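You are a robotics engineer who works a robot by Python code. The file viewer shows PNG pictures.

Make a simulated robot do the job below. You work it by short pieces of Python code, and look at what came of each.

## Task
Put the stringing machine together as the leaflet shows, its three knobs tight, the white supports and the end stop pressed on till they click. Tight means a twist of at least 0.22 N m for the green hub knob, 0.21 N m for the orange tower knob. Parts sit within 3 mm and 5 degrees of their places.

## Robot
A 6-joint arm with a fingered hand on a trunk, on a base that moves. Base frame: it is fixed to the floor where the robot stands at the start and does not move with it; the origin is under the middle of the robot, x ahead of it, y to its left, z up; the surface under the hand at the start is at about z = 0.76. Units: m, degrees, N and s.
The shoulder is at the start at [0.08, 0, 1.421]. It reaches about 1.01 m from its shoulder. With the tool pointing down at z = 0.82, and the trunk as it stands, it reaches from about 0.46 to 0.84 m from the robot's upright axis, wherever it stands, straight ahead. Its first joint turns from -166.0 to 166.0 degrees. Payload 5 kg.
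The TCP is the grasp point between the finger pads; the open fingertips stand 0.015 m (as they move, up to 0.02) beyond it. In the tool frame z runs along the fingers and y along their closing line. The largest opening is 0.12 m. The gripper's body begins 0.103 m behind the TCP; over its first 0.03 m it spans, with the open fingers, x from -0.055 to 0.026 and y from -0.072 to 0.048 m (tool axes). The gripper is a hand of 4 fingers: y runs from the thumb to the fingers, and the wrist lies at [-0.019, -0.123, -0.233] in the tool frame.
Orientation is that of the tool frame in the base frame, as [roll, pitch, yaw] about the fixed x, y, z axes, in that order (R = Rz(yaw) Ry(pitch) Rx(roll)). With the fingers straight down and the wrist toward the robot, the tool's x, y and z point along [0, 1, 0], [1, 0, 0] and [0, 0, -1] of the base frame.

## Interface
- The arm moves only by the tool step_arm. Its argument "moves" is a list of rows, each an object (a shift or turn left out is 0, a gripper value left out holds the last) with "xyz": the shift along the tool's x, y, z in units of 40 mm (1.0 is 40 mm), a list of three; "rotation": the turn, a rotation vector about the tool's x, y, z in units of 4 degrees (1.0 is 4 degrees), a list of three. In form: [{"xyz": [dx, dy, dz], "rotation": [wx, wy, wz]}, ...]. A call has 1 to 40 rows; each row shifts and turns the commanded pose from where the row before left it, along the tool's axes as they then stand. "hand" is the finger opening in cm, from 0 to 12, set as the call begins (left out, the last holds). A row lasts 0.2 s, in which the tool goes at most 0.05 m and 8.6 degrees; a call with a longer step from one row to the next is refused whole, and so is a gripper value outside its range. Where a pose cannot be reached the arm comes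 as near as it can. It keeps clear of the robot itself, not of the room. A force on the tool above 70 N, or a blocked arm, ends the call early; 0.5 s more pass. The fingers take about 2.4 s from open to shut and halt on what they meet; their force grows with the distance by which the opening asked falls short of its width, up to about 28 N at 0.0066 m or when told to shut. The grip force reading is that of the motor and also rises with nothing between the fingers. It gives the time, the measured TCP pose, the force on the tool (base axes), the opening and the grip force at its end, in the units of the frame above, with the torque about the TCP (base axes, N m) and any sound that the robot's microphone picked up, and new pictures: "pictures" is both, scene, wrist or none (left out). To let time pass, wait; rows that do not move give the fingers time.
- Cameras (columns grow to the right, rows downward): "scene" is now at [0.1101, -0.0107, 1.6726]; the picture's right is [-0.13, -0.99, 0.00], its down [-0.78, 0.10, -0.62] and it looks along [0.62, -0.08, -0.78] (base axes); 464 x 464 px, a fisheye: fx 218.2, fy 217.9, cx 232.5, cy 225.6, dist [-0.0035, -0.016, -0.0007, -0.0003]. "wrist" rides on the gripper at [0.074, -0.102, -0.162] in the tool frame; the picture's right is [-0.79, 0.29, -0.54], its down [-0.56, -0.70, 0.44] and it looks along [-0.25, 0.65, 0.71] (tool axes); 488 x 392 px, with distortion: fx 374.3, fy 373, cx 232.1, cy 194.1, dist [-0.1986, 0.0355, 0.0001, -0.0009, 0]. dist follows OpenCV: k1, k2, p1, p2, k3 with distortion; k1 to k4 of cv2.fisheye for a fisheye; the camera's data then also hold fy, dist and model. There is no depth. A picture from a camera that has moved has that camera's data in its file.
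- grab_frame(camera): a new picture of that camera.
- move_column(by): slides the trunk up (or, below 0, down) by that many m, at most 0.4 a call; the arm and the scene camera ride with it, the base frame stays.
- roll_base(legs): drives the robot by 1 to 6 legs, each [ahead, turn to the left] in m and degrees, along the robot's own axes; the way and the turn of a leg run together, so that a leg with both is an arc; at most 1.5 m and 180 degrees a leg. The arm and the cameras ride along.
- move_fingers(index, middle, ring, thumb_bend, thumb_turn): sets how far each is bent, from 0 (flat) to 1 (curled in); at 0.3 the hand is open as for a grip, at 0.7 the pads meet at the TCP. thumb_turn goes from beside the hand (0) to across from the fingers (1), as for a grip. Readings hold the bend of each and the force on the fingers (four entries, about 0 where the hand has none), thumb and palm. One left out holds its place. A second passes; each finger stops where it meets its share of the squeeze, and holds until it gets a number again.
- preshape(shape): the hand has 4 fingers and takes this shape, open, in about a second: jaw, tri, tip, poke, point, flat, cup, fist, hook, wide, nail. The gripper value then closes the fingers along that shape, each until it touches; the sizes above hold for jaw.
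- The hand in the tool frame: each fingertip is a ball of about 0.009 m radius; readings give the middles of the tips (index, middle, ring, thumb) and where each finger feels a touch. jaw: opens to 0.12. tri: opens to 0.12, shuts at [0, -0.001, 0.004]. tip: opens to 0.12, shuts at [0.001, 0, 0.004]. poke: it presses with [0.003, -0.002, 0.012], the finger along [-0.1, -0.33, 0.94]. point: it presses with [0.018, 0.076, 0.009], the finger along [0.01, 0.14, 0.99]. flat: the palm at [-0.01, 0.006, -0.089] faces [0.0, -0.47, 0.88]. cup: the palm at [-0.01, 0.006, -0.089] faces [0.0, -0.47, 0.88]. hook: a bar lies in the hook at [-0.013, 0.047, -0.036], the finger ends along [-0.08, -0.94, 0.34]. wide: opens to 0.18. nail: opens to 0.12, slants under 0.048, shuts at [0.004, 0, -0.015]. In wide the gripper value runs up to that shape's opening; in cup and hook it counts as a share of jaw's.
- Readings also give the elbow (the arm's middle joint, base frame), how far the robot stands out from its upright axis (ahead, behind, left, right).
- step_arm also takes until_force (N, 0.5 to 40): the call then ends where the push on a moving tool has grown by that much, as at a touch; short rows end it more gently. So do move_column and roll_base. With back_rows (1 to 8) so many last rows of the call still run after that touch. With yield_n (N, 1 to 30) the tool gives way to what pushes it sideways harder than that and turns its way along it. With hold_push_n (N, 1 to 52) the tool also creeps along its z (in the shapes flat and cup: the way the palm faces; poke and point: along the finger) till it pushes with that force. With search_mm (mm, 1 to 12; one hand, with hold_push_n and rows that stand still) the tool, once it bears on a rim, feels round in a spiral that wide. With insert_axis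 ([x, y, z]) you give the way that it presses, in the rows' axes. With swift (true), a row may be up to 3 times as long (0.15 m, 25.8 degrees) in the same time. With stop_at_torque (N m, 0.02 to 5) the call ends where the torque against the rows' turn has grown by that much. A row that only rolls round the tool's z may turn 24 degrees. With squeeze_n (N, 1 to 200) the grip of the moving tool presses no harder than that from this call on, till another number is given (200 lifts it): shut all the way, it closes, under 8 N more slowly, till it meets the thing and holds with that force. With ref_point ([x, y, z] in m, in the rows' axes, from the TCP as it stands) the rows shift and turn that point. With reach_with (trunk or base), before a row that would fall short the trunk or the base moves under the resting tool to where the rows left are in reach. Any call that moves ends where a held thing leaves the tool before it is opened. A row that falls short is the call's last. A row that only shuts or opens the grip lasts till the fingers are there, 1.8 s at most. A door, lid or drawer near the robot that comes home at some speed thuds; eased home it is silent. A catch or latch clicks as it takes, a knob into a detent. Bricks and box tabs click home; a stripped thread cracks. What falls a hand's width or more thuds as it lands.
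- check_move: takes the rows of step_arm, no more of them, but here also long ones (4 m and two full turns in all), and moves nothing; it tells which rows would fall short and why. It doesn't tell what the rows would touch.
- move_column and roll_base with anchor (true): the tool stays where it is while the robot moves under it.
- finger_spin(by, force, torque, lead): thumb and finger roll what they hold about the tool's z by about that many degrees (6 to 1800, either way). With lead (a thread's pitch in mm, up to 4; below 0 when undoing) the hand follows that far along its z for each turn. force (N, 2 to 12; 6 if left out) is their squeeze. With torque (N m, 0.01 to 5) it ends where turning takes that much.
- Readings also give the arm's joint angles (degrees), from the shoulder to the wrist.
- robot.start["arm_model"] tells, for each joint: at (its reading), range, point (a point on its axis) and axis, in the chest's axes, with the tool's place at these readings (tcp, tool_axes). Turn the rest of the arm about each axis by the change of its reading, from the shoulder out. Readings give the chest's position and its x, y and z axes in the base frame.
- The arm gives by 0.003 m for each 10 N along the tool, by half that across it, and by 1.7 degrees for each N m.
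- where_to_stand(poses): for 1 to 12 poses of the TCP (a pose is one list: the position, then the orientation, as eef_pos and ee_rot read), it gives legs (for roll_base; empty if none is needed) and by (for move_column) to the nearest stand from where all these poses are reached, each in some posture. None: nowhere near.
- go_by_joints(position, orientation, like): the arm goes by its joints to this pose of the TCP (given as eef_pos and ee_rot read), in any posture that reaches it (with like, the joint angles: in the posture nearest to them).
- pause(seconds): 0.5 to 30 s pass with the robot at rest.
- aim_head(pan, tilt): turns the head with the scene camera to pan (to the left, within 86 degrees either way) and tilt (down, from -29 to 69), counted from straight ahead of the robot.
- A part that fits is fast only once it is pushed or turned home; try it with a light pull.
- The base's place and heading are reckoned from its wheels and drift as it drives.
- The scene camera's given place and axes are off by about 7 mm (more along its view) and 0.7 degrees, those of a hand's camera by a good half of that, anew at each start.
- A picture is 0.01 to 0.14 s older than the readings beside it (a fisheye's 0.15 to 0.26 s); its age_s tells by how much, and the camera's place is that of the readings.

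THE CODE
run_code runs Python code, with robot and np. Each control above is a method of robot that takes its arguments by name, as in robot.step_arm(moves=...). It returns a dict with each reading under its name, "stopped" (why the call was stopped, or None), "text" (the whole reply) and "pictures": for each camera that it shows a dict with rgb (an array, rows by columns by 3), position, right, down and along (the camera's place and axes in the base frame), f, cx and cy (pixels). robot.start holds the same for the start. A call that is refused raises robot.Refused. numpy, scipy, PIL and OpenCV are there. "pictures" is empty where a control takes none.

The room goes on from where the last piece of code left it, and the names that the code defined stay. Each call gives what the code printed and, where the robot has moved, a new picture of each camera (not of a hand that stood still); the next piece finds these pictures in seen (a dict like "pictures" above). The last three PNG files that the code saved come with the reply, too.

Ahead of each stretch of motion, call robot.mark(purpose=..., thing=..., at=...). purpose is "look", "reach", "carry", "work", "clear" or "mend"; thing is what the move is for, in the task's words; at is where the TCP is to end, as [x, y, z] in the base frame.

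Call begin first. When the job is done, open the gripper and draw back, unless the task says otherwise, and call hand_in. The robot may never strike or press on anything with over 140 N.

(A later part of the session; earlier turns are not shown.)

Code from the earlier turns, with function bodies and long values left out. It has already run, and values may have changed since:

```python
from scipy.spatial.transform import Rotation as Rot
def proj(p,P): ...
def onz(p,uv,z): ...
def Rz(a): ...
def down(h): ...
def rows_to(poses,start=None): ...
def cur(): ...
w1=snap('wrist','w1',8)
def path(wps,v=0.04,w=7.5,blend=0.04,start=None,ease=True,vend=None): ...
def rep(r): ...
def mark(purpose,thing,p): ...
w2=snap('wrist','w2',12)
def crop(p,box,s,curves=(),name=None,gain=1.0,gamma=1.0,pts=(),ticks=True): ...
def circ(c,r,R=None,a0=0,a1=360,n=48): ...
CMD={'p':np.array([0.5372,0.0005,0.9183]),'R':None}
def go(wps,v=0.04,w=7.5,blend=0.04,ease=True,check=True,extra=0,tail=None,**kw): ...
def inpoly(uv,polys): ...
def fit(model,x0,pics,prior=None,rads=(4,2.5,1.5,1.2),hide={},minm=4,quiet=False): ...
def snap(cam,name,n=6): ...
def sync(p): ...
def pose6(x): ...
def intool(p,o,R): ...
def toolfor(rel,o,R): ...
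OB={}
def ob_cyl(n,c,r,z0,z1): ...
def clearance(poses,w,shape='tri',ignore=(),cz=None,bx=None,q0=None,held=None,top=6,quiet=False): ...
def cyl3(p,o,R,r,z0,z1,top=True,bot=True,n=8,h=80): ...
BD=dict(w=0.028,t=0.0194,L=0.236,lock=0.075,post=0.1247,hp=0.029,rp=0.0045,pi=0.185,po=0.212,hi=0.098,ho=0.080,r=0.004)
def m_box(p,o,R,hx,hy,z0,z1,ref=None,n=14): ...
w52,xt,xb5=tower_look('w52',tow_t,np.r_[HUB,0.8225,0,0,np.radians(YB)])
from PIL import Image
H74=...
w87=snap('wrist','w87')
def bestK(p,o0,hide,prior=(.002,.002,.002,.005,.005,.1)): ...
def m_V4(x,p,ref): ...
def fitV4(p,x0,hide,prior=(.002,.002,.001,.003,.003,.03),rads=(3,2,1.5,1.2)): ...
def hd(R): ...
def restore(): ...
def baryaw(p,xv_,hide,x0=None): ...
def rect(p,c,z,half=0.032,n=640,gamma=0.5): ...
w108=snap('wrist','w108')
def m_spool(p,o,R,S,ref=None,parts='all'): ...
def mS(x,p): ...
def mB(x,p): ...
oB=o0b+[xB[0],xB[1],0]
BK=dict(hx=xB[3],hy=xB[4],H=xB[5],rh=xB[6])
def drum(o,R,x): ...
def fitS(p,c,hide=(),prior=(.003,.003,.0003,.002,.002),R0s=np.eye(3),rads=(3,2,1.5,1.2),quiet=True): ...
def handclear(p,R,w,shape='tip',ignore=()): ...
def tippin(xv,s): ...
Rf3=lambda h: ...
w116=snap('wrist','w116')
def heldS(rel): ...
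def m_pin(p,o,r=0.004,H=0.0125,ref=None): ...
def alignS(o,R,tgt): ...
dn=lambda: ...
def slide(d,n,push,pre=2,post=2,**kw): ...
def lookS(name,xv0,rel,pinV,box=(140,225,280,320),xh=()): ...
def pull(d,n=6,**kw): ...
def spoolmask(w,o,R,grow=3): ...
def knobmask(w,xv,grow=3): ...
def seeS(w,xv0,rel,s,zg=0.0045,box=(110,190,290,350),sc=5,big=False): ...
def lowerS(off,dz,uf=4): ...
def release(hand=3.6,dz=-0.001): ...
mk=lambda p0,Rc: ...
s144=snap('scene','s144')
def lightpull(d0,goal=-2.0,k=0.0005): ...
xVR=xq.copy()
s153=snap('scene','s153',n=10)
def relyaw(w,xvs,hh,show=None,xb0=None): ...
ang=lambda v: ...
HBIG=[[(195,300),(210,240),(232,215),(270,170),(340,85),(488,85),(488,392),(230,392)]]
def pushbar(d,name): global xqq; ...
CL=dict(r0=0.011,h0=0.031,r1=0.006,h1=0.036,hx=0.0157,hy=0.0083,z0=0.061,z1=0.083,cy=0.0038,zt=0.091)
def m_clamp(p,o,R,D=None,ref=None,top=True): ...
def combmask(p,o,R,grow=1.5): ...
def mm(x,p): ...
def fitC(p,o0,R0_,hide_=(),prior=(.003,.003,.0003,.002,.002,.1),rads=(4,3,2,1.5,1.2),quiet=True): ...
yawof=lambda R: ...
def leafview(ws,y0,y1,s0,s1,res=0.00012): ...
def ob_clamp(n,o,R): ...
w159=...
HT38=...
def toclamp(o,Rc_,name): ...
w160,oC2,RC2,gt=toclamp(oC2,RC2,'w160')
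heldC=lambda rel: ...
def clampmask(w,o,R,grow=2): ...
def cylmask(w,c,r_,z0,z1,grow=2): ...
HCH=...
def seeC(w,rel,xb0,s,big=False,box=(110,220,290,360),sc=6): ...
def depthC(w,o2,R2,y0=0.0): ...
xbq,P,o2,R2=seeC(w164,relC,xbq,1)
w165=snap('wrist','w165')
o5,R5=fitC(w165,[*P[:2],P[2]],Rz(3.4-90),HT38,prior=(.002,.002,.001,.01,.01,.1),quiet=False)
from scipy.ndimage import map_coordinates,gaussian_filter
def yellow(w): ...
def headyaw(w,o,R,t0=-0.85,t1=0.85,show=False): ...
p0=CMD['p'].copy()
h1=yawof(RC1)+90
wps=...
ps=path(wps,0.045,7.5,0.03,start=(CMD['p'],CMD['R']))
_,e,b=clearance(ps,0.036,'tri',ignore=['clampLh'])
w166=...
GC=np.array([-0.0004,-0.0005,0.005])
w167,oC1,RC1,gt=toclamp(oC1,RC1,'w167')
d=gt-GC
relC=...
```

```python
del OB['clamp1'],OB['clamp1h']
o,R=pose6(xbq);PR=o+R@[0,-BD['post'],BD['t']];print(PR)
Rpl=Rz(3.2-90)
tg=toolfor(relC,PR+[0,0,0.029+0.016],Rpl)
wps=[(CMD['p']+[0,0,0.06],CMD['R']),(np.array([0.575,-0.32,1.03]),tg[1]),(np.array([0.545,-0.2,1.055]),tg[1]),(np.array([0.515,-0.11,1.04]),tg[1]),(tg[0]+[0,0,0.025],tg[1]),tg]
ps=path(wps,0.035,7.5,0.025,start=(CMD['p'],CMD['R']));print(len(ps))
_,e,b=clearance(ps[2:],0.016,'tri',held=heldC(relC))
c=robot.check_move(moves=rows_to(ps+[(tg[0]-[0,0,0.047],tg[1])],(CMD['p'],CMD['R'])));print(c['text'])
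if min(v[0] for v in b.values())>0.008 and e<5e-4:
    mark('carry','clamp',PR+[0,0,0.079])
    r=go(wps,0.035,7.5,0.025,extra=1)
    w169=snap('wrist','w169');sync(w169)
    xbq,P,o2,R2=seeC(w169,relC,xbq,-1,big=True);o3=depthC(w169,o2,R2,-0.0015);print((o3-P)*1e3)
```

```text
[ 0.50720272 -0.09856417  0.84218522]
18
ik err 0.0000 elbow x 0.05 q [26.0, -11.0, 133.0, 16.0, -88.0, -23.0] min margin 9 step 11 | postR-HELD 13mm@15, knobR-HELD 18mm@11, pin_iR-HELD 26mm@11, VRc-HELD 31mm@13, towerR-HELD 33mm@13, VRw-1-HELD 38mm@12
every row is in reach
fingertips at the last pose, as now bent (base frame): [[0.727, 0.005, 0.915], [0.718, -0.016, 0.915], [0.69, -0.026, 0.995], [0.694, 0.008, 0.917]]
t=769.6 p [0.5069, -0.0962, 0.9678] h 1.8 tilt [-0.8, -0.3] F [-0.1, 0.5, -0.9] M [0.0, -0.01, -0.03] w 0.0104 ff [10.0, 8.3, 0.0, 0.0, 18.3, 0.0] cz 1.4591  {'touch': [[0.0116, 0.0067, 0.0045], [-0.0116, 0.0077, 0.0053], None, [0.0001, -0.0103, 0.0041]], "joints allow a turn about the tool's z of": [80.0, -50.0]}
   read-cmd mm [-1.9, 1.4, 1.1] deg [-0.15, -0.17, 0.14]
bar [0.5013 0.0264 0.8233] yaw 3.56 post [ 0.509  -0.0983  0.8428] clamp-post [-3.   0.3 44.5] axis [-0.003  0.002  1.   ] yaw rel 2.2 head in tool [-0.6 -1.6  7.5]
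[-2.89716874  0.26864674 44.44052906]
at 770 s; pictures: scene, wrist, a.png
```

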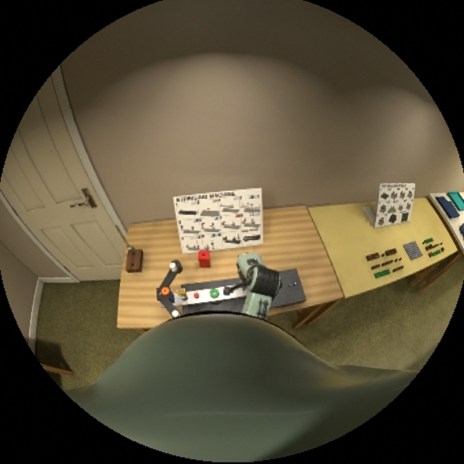

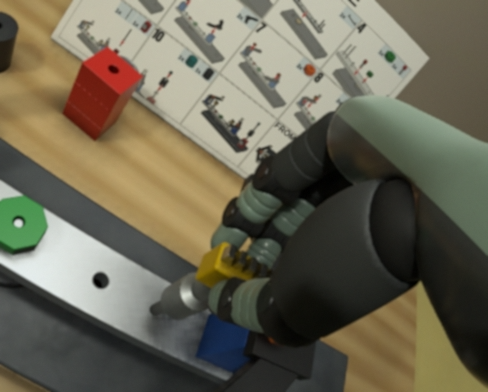

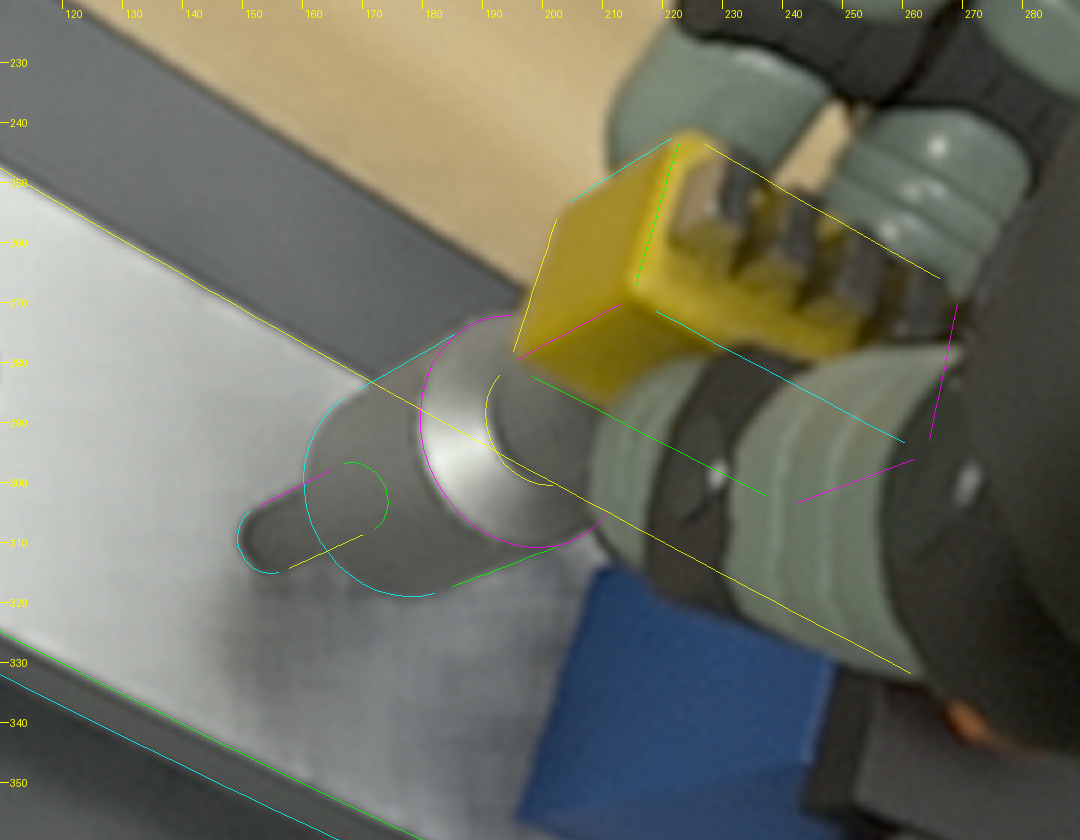

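```python
_=relyaw(w169,[xVR],HCH+clampmask(w169,o2,R2)+cylmask(w169,xbq,0.023,0.843,0.865,3),'b.png',xb0=xbq)
relC=intool(w169,o3,R2)
sync(w169)
c=P+[0,0,0.034];tg=alignS(o3,R2,c);dh=-1.2
tg=(c+Rz(dh)@(tg[0]-c),Rz(dh)@tg[1])
r=go([tg],v=0.008,extra=1)
w170=snap('wrist','w170')
xbq,P,o2,R2=seeC(w170,relC,xbq,-1);o3=depthC(w170,o2,R2,-0.0015);print((o3-P)*1e3)
```

```text
w169 bar [0.5012 0.0263 0.8234] yaw 3.56 plate [-0.0012 -0.      0.0042  0.0027] yaw 2.10 rel 1.46
t=770.9 p [0.5107, -0.098, 0.9572] h 0.8 tilt [-0.6, -0.1] F [-0.8, 0.8, -1.0] M [0.01, -0.0, -0.02] w 0.0104 ff [10.2, 8.1, 0.0, 0.0, 18.2, 0.0] cz 1.4591  {'touch': [[0.0125, 0.0064, 0.0052], [-0.0118, 0.0079, 0.0049], None, [-0.0003, -0.0109, 0.0033]], "joints allow a turn about the tool's z of": [90.0, -60.0]}
   read-cmd mm [0.2, -0.4, 0.9] deg [0.01, -0.06, 0.28]
bar [0.5003 0.0265 0.8232] yaw 3.52 post [ 0.508  -0.0982  0.8426] clamp-post [ 1.  -0.5 34.6] axis [-0.001  0.002  1.   ] yaw rel 1.4 head in tool [-0.5 -1.6  7.5]
[ 1.06200951 -0.56143055 34.48883488]
at 771 s; pictures: scene, wrist, b.png, a.png
```

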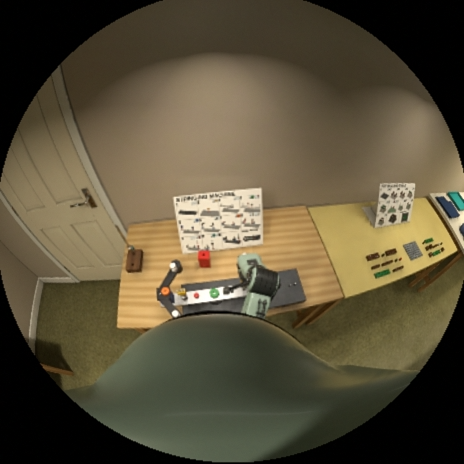

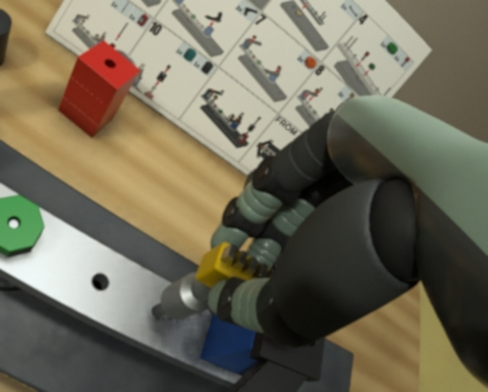

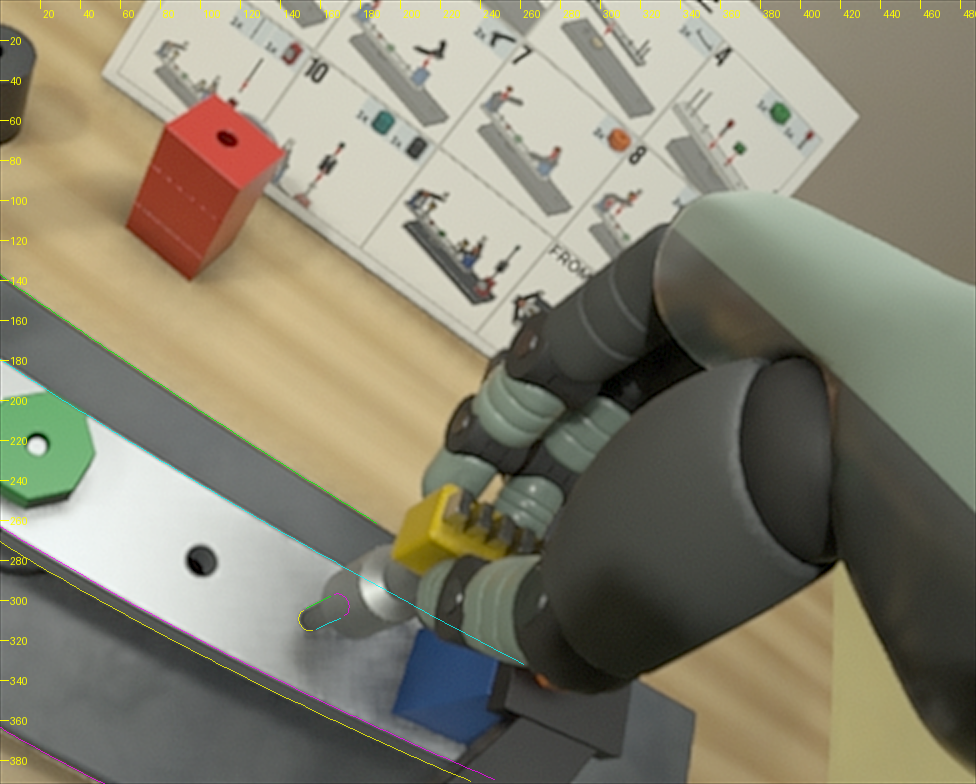

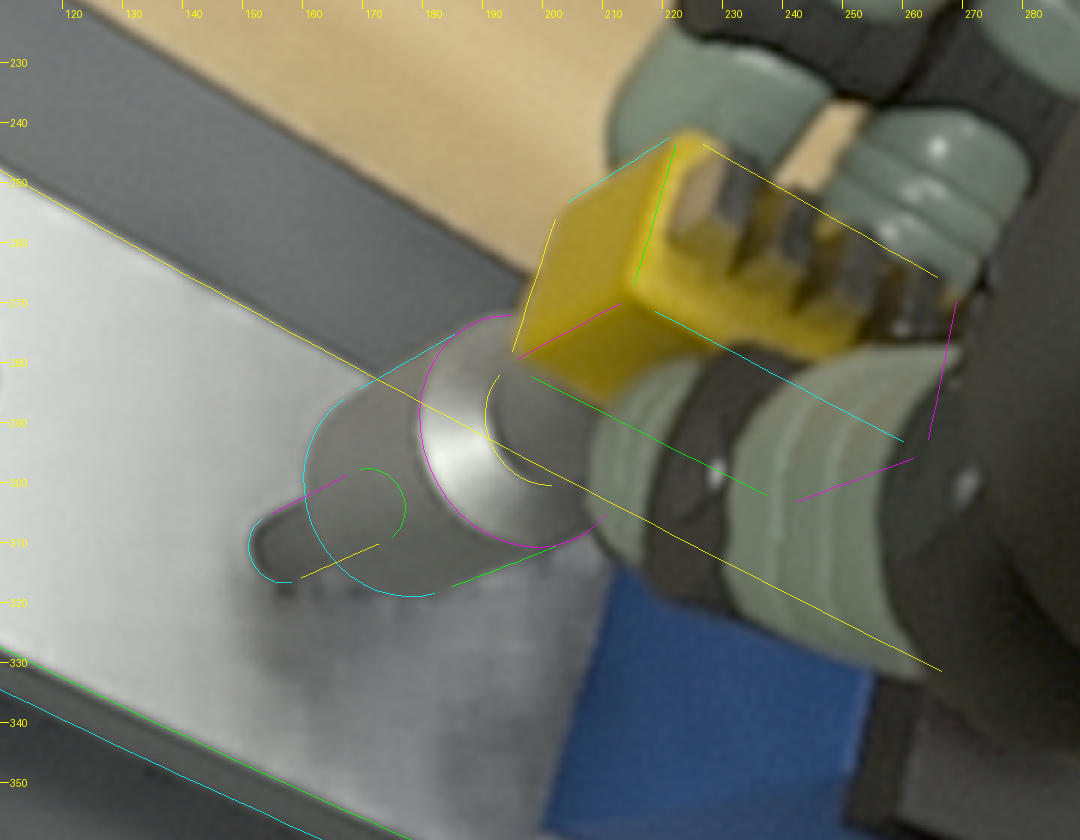

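```python
p0=CMD['p']-[0.0007,-0.0007,0]
r=go([(p0+[0,0,-0.002],CMD['R']),(p0+[0,0,-0.039],CMD['R'])],v=0.004,blend=0.001,ease=False,until_force=3)
w171=snap('wrist','w171')
xbq,P,o2,R2=seeC(w171,relC,xbq,-1);o3=depthC(w171,o2,R2,-0.0015);print((o3-P)*1e3)
```

```text
t=773.7 p [0.5106, -0.0969, 0.9191] h 0.8 tilt [-0.6, -0.1] F [0.5, -1.1, 0.3] M [0.01, -0.0, 0.03] w 0.0085 ff [8.7, 7.2, 0.0, 0.1, 15.8, 0.0] cz 1.459 STOP:stopped in row 10: the force on the tool changed by as much as was asked; the commanded pose now lies on the row's line, as far along as the tool got {'touch': [[0.0109, 0.0079, 0.0042], [-0.0105, 0.0082, 0.0068], None, [0.0008, -0.0096, 0.0026]], "joints allow a turn about the tool's z of": [90.0, -60.0], 'stopped in row 10': "the force on the tool changed by as much as was asked; the commanded pose now lies on the row's line, as far along as the tool got"}
bar [0.5004 0.0265 0.8223] yaw 3.48 post [ 0.508  -0.0982  0.8417] clamp-post [-0.   0.1 -1.2] axis [0.027 0.015 1.   ] yaw rel 1.6 head in tool [-0.1 -1.   7.2]
[-0.34775877  0.36198461 -0.67767743]
at 774 s; pictures: scene, wrist, a.png
```

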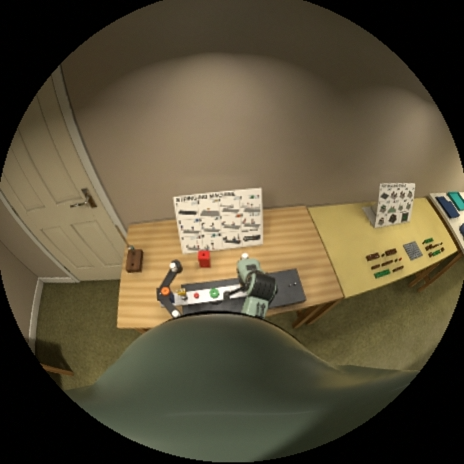

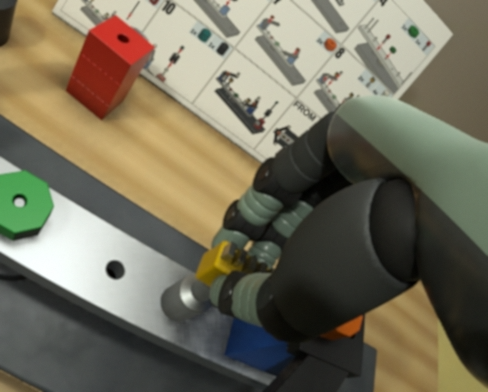

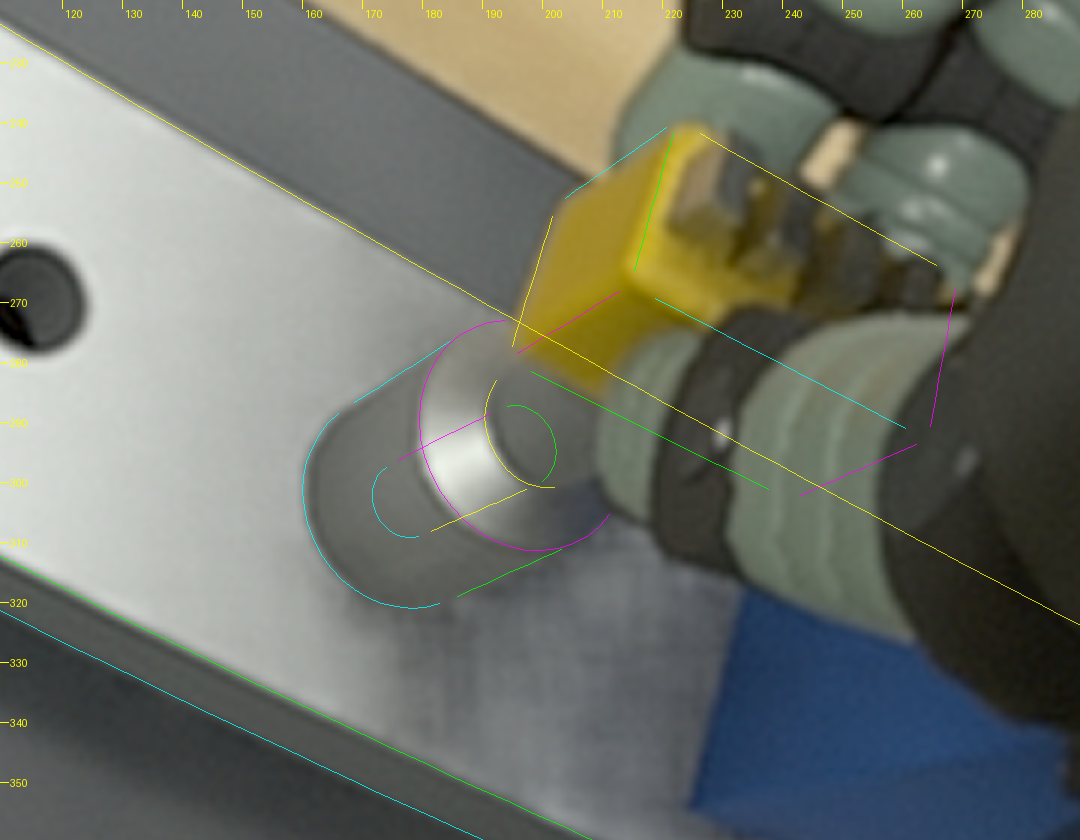

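```python
mark('clear','clamp',cur()[0]+[0,0,0.1])
r=release(hand=3.8,dz=0)
w172=snap('wrist','w172');sync(w172)
o5,R5=fitC(w172,P,Rz(3.4-90),HT38,prior=(.002,.002,.001,.01,.01,.02),quiet=False);print((o5-P)*1e3,'yaw rel',yawof(R5)+90-np.degrees(xbq[5]),R5[:,2])
print(headyaw(w172,o5,Rz(3.4-90),-0.85,0.7),'bar',np.degrees(xbq[5])-90)
crop(w172,(140,200,300,340),6,curves=m_clamp(w172,o5,R5),name='a.png',gamma=0.8)
```

```text
t=775.6 p [0.5107, -0.0969, 0.919] h 0.8 tilt [-0.6, -0.1] F [0.3, -0.6, -0.2] M [0.0, 0.0, 0.03] w 0.0399 ff [0.0, 0.0, 0.0, 0.1, 0.0, 0.0] cz 1.4591  {'mean force': [0.01, 0.07, 0.27], "joints allow a turn about the tool's z of": [90.0, -60.0]}
fit [0.0002, 0.0007, -0.0004, -0.0037, -0.0066, -0.0008] sd(e-3) [0.28, 0.2, 0.7, 1.48, 2.39, 6.11] n 120 med px 0.16
[ 0.17931035  0.74476152 -0.3921818 ] yaw rel -0.12578053550685553 [-0.00658489  0.00375253  0.99997128]
(np.float64(-87.38850006087873), 24, np.float64(0.34035264477604205)) bar -86.52183606070992
at 776 s; pictures: scene, wrist, a.png
```

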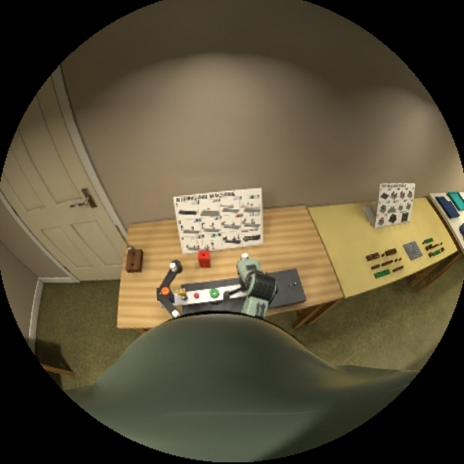

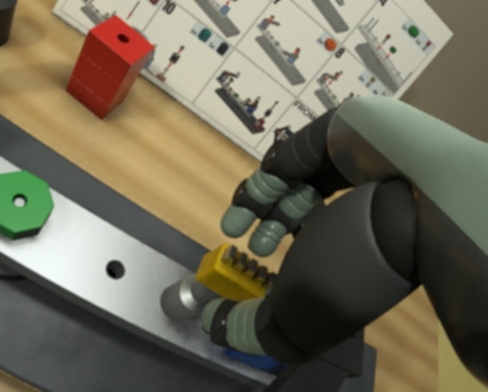

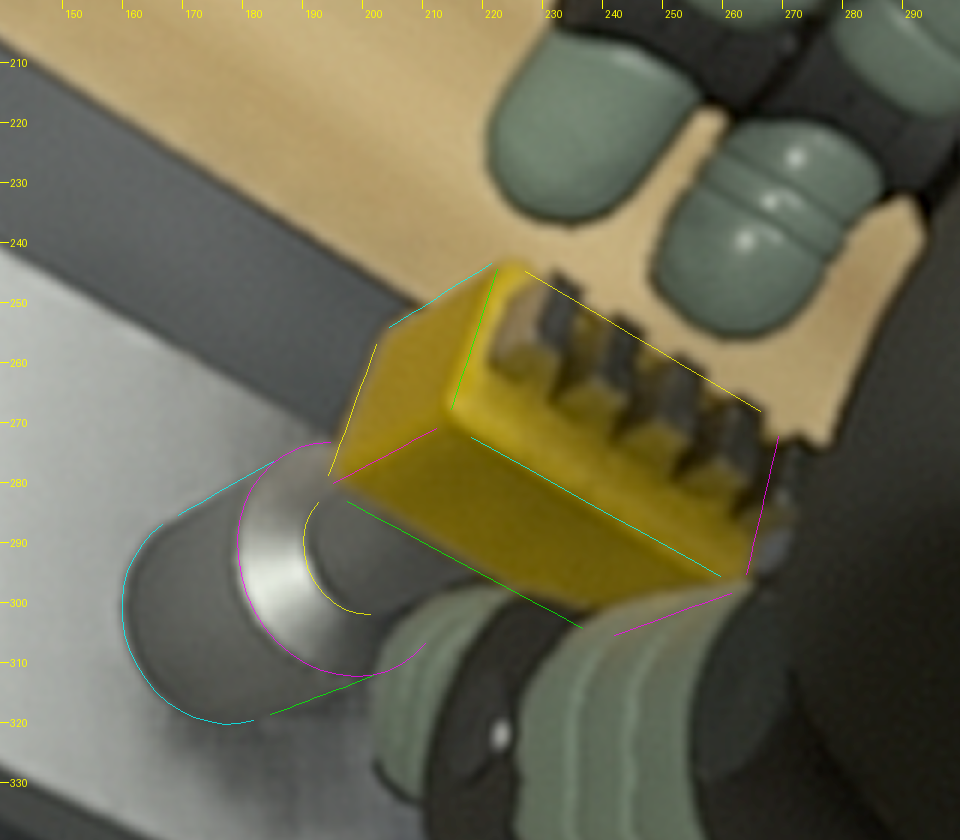

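```python
ob_clamp('clampR',P,Rz(-87));xbn=xbq.copy()
ims=leafview([w1,w116,w172],0.215,-0.02,-0.03,-0.15,0.00022)
I=Image.fromarray(np.vstack([ims[0],ims[2]]));I.save('a.png')
Image.fromarray(leafview([w2],-0.1,-0.215,-0.05,-0.15,0.0001)[0]).save('c.png')
print(OB['bpin1'],OB['bpin2'],OB['block'],OB['drum'],BK,oB)
vis=[]
for k in range(1,173):
    w=globals().get('w%d'%k)
    if not isinstance(w,dict):continue
    uv=proj(w,np.array([[0.511,-0.31,0.81],[0.511,-0.34,0.81]]))
    if np.isfinite(uv).all() and (uv>5).all() and (uv[:,0]<483).all() and (uv[:,1]<387).all() and not inpoly(uv,HBIG).any(): vis.append((k,uv.round().tolist(),round(np.linalg.norm(w['position']-[0.511,-0.325,0.81]),2)))
print(vis)
```

```text
('c', array([ 0.51, -0.31]), 0.006, 0.8, 0.83) ('c', array([ 0.51, -0.34]), 0.006, 0.8, 0.83) ('b', array([0.6953301 , 0.06027183, 0.8041    ]), array([0.022 , 0.026 , 0.0443]), array([[ 0.99713511,  0.0756411 ,  0.        ],
       [-0.0756411 ,  0.99713511,  0.        ],
       [ 0.        ,  0.        ,  1.        ]])) ('b', array([0.72424702, 0.05807824, 0.8158    ]), array([0.008, 0.024, 0.024]), array([[ 0.99713511,  0.0756411 ,  0.        ],
       [-0.0756411 ,  0.99713511,  0.        ],
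       [ 0.        ,  0.        ,  1.        ]])) {'hx': np.float64(0.02172005050316274), 'hy': np.float64(0.02554625387912542), 'H': np.float64(0.08861534821788072), 'rh': np.float64(0.005506259013535425)} [0.6953301  0.06027183 0.7598    ]
[(70, [[267.0, 51.0], [271.0, 45.0]], np.float64(0.74)), (71, [[264.0, 50.0], [268.0, 45.0]], np.float64(0.73)), (72, [[264.0, 50.0], [268.0, 45.0]], np.float64(0.73)), (86, [[276.0, 51.0], [280.0, 45.0]], np.float64(0.73)), (87, [[289.0, 36.0], [292.0, 30.0]], np.float64(0.72)), (88, [[289.0, 35.0], [292.0, 30.0]], np.float64(0.72))]
at 776 s; pictures: a.png, c.png
```

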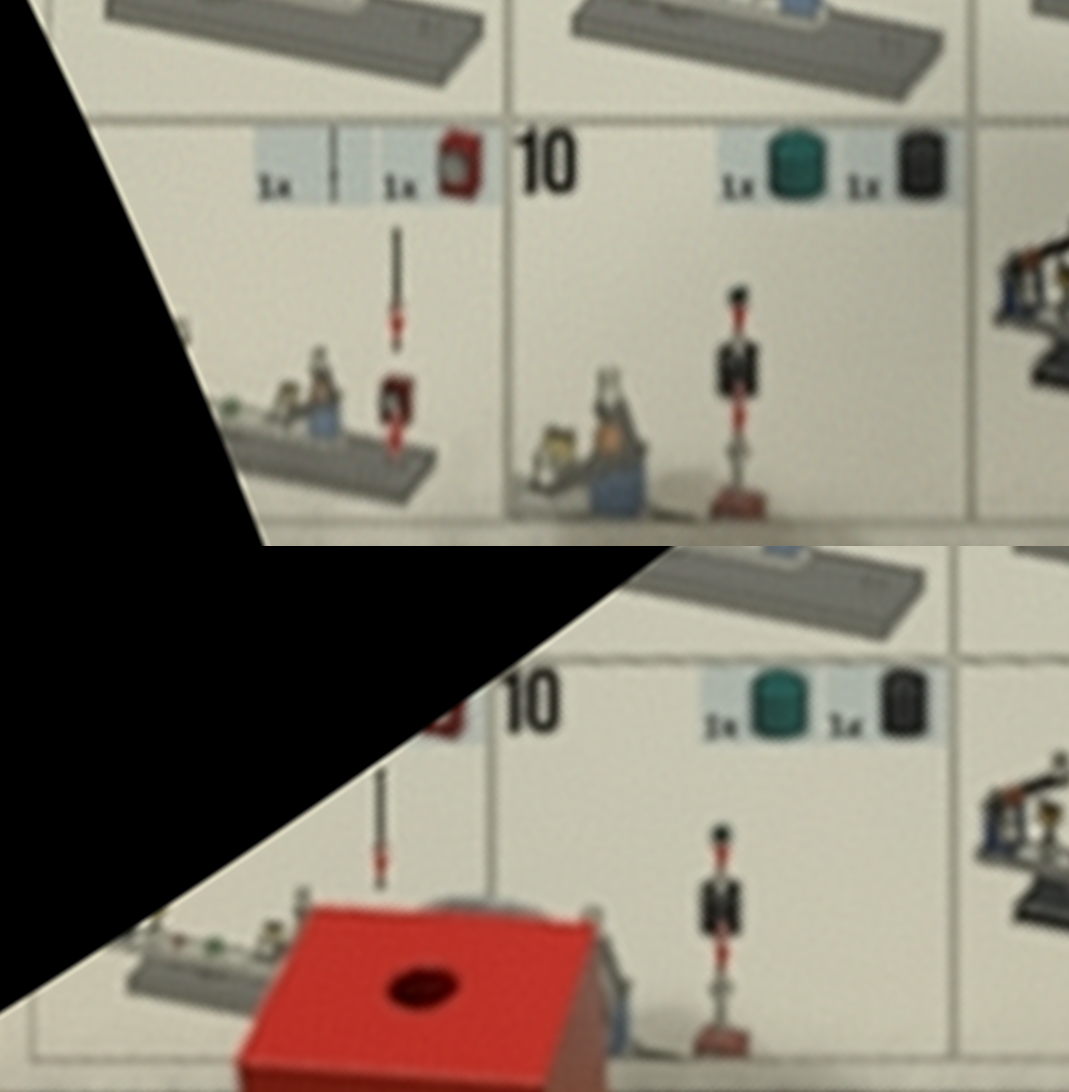

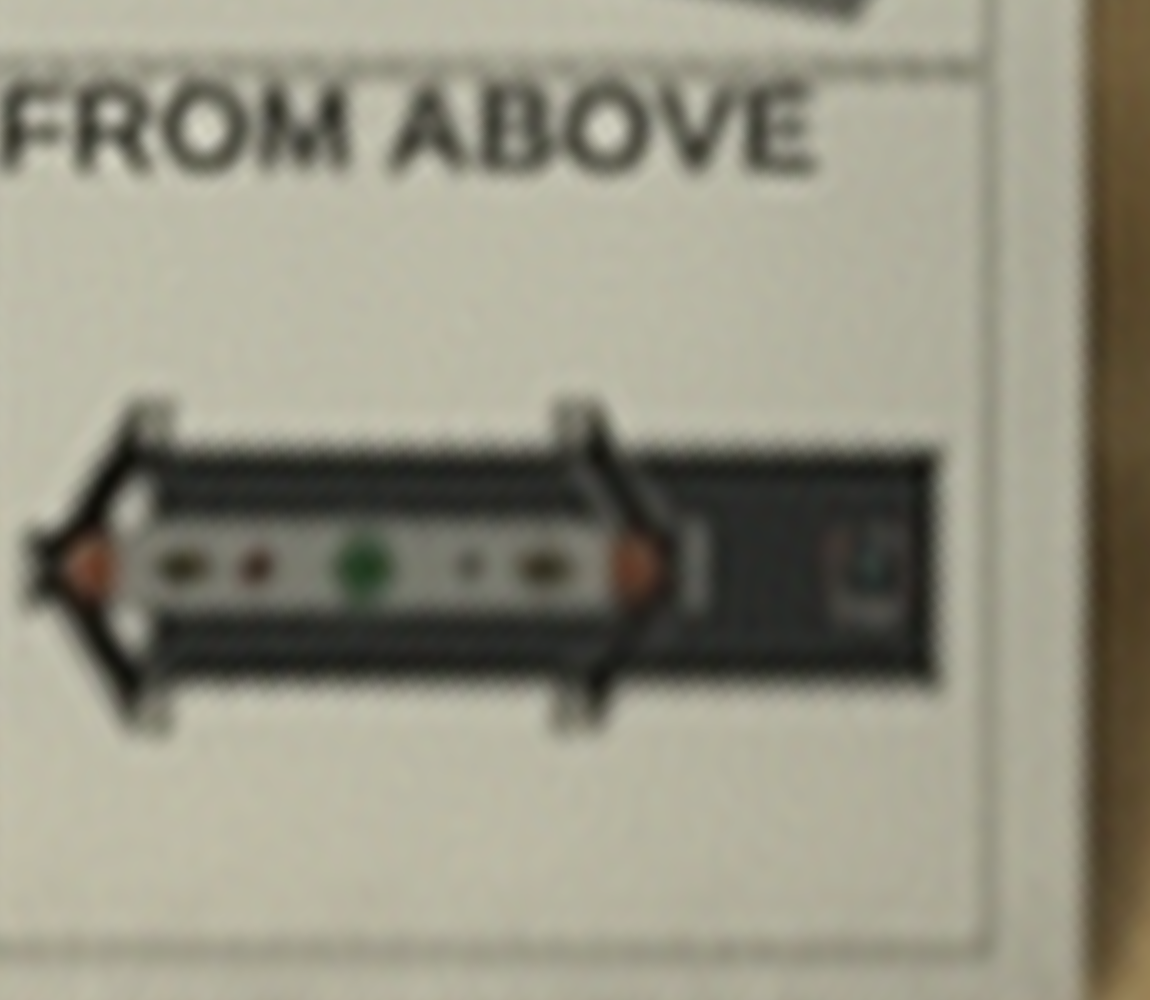

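```python
s172=snap('scene','s172',n=10)
def pincurves(w,pp,r=0.004,H=0.02): return sum([cyl3(w,np.array([p[0],p[1],0.799]),np.eye(3),r,0,H) for p in pp],[])
PP=[(0.511,-0.31),(0.511,-0.34)]
I=Image.new('RGB',(1200,900))
for i,w in enumerate((s144,s153,s172,w87,w52,w108)):
    uv=proj(w,np.array([[0.511,-0.325,0.81]]))[0]
    if not np.isfinite(uv).all():continue
    I.paste(crop(w,(uv[0]-20,uv[1]-22,uv[0]+20,uv[1]+23),10,curves=pincurves(w,PP),gamma=0.6),((i%3)*400,(i//3)*450))
I.save('a.png')
ims=[crop(globals()['w%d'%n],(0,0,488,392),1,ticks=False) for n in (52,55,56,21)]
I=Image.new('RGB',(976,784))
for i,im in enumerate(ims): I.paste(im,((i%2)*488,(i//2)*392))
I.save('b.png')
```

```text
at 776 s; pictures: a.png, b.png
```

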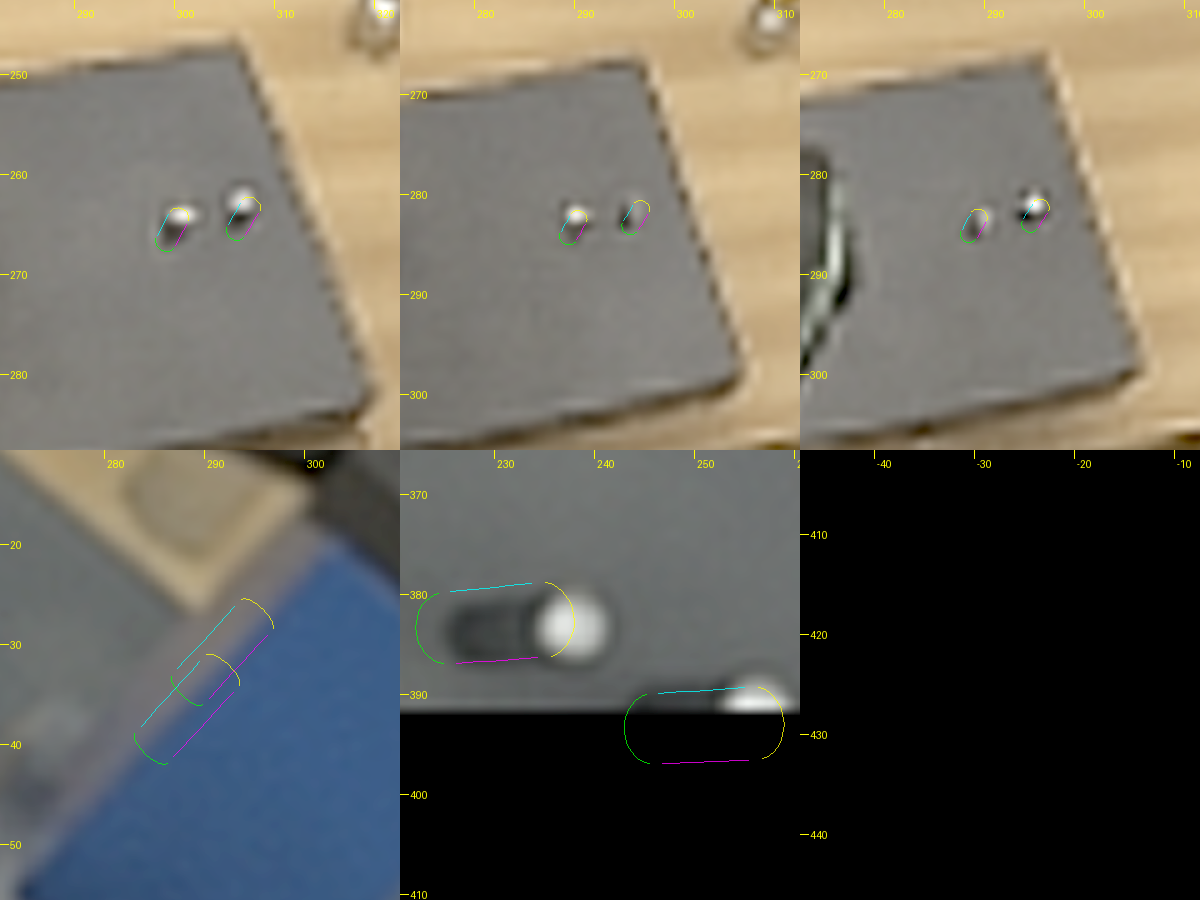

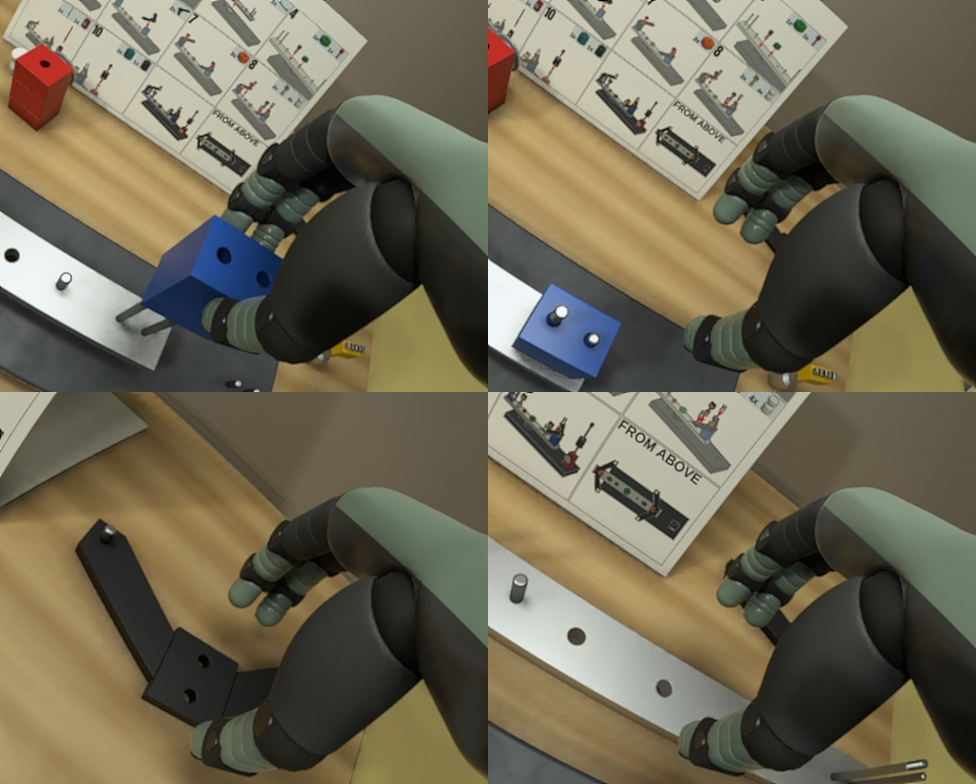

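```python
def m_block(p,o,R,ref=None):
    return m_box(p,o,R,BK['hx'],BK['hy'],0,BK['H'],ref=ref)+[circ(o+R@[0,0,BK['H']],BK['rh'],R,n=16)]
def fitB(p,o0,R0_,hide_=(),prior=(.003,.003,.0003,.002,.002,.05),rads=(4,3,2,1.5,1.2),quiet=True):
    o0=np.array(o0,float);ps=lambda x:(o0+x[:3],Rot.from_rotvec(x[3:]).as_matrix()@R0_)
    x=fit(lambda x,q:m_block(q,*ps(x),ref=(o0,R0_)),np.zeros(6),[p],prior=prior,hide={p['name']:list(hide_)},rads=rads,minm=2,quiet=quiet)
    return ps(x)
RB=Rz(-4.3)
for w in (w169,w170,w172):
    o,R=fitB(w,oB,RB);print(o,yawof(R))
oB2,RB2=o,R
crop(w172,(50,0,180,130),7,curves=m_block(w172,o,R),name='a.png')
BP=np.array([0.5135,-0.325,0.799]);ob_cyl('bpin1',[0.513,-0.311],0.004,0.8,0.82);ob_cyl('bpin2',[0.514,-0.339],0.004,0.8,0.82)
hB=yawof(RB2)+90
pgB=oB2+RB2@[0.003,0,BK['H']-0.015]
print([(round(a*1e3),b,n) for a,b,n in handclear(pgB,down(hB),0.072,'tri')[:5]])
print([(round(a*1e3),b,n) for a,b,n in handclear(BP+[-0.003,0,BK['H']-0.015],down(-88),0.072,'tri')[:5]])
p0=CMD['p'].copy()
wps=[(p0+[0,0,0.06],CMD['R']),(np.array([0.60,-0.02,1.0]),down(35)),(np.array([0.68,0.05,0.95]),down(hB-8)),(pgB+[0,0,0.06],down(hB))]
ps=path(wps,0.04,7.5,0.03,start=(CMD['p'],CMD['R']));print(len(ps))
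_,e,b=clearance(ps,0.072,'tri',ignore=['clampRh'])
print(robot.check_move(moves=rows_to(ps+[(pgB,down(hB))],(CMD['p'],CMD['R'])))['text'])
```

```text
[0.69805032 0.06118263 0.7601596 ] -4.282419893823798
[0.69688184 0.06130213 0.76023754] -4.241406884295139
[0.69667877 0.06192257 0.76001559] -4.211574596645654
[(6, 'block', 'thumb'), (15, 'drum', 'finger'), (49, 'supRf', 'camera'), (60, 'table', 'finger'), (65, 'weight', 'finger')]
[(46, 'bpin1', 'thumb'), (46, 'bpin2', 'finger'), (54, 'VRc', 'thumb'), (55, 'towerR', 'thumb'), (60, 'plate', 'finger')]
16
ik err 0.0000 elbow x 0.04 q [6.0, 29.0, 68.0, 37.0, -97.0, -87.0] min margin 12 step 9 | VRw-1-finger 15mm@0, supRf-finger 20mm@0, knobR-curled 27mm@0, VRw1-thumb 31mm@0, clampR-thumb 31mm@0, VRc-finger 34mm@0
every row is in reach
fingertips at the last pose, as now bent (base frame): [[0.957, 0.083, 0.829], [0.976, 0.072, 0.83], [0.976, 0.029, 0.899], [0.937, 0.029, 0.831]]
at 776 s; pictures: scene, wrist, a.png
```

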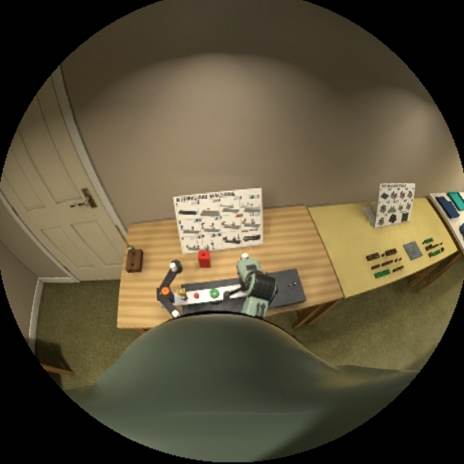

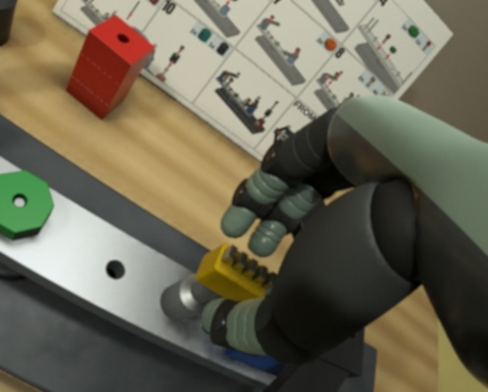

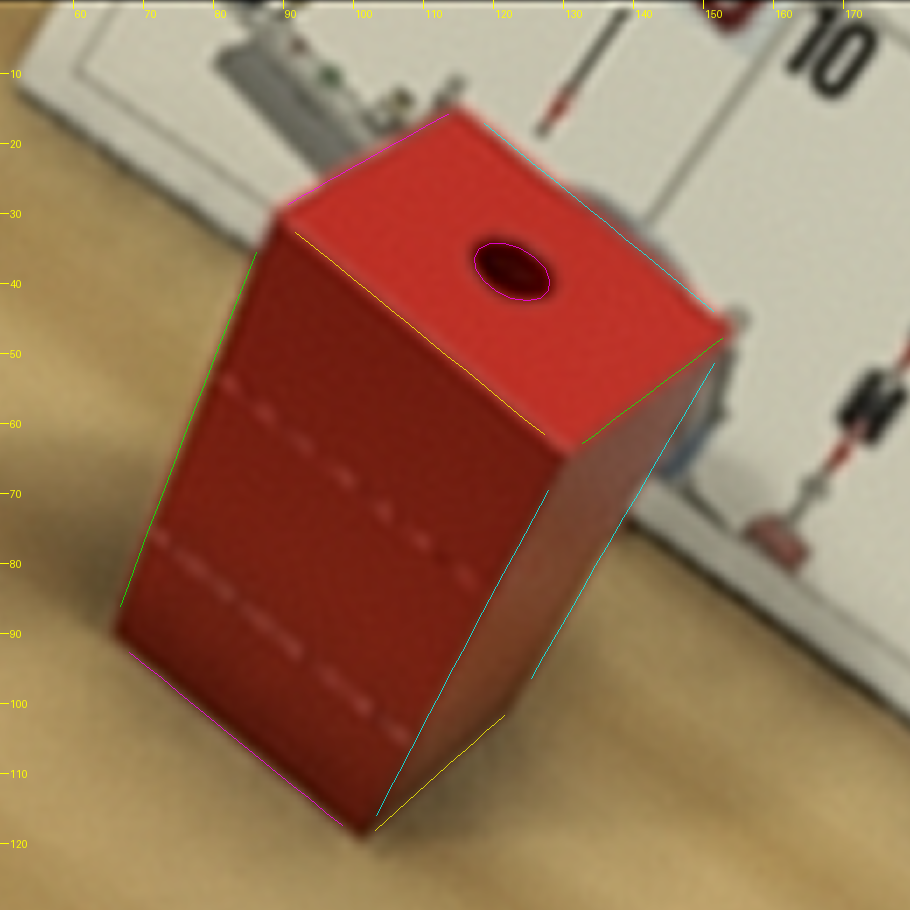

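```python
mark('reach','red block',pgB)
r=go(wps,0.04,7.5,0.03,extra=1,hand=7.3)
w173=snap('wrist','w173');sync(w173)
oB2,RB2=fitB(w173,oB2,RB2,[H74],rads=(5,4,3,2,1.5,1.2),quiet=False);print(oB2,yawof(RB2),r['fingertips'])
crop(w173,(90,180,310,380),5,curves=m_block(w173,oB2,RB2),name='a.png')
```

```text
t=779.3 p [0.7002, 0.0605, 0.8938] h 85.8 tilt [-0.0, -0.1] F [-0.4, -1.0, 0.5] M [0.03, -0.02, -0.01] w 0.0703 ff [0.0, 0.0, 0.0, 0.0, 0.0, 0.1] cz 1.4591  {"joints allow a turn about the tool's z of": [240.0, -60.0]}
   read-cmd mm [0.7, -1.2, 0.2] deg [-0.01, -0.1, -0.02]
fit [0.0007, 0.0004, 0.0009, -0.0021, 0.0024, -0.002] sd(e-3) [0.09, 0.14, 0.22, 1.33, 1.04, 1.94] n 128 med px 0.12
[0.69739968 0.06233973 0.76088484] -4.327416234021902 [[0.0102, 0.0452, 0.0054], [-0.0116, 0.0452, 0.0052], [-0.033, -0.0085, -0.0654], [0.0004, -0.0462, 0.0026]]
at 779 s; pictures: scene, wrist, a.png
```

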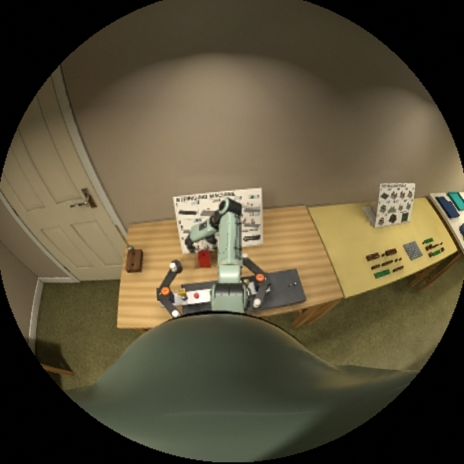

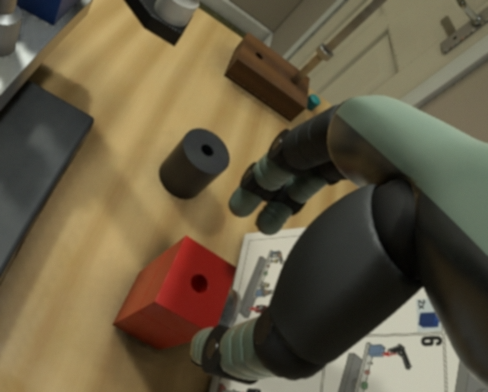

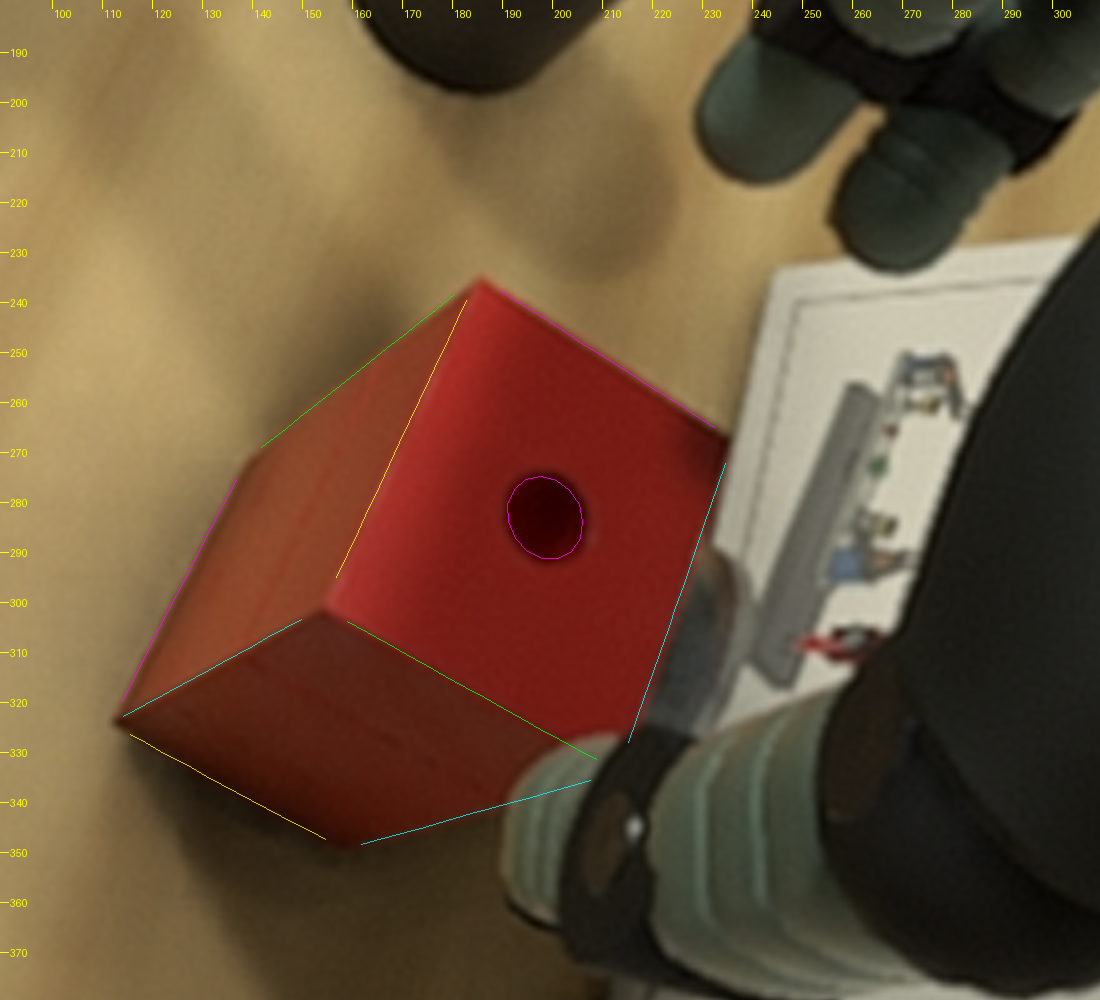

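```python
oB2=onz(w173,proj(w173,oB2[None])[0],0.7602);hB=yawof(RB2)+90;Rg=down(hB)
pgB=oB2+RB2@[0.003,0,BK['H']-0.015]+Rg@[0,0.0005,0];print(pgB)
r=go([(pgB+[0,0,0.03],Rg),(pgB,Rg)],v=0.018,blend=0.01,extra=1)
w174=snap('wrist','w174');sync(w174)
o2,R2=fitB(w174,oB2,RB2,[H74],quiet=False);gt=intool(w174,o2+[0,0,BK['H']],R2)[0];print(o2,yawof(R2),(gt*1e3).round(1))
crop(w174,(110,170,330,370),5,curves=m_block(w174,o2,R2),name='a.png')
```

```text
[0.70052992 0.06293667 0.8338183 ]
t=780.8 p [0.7001, 0.0635, 0.8331] h 85.6 tilt [0.1, -0.0] F [-0.5, 0.8, -0.2] M [0.05, 0.0, 0.0] w 0.0703 ff [0.0, 0.0, 0.1, 0.0, 0.0, 0.0] cz 1.4591  {"joints allow a turn about the tool's z of": [210.0, -30.0]}
   read-cmd mm [-0.4, 0.5, -0.7] deg [0.1, -0.01, -0.11]
fit [0.0002, -0.0012, -0.0, -0.0001, -0.0013, -0.0012] sd(e-3) [0.09, 0.15, 0.26, 1.23, 0.96, 1.78] n 90 med px 0.09
[0.69776103 0.06138394 0.76018415] -4.398000649859966 [  2.1  -2.2 -15.7]
at 781 s; pictures: scene, wrist, a.png
```

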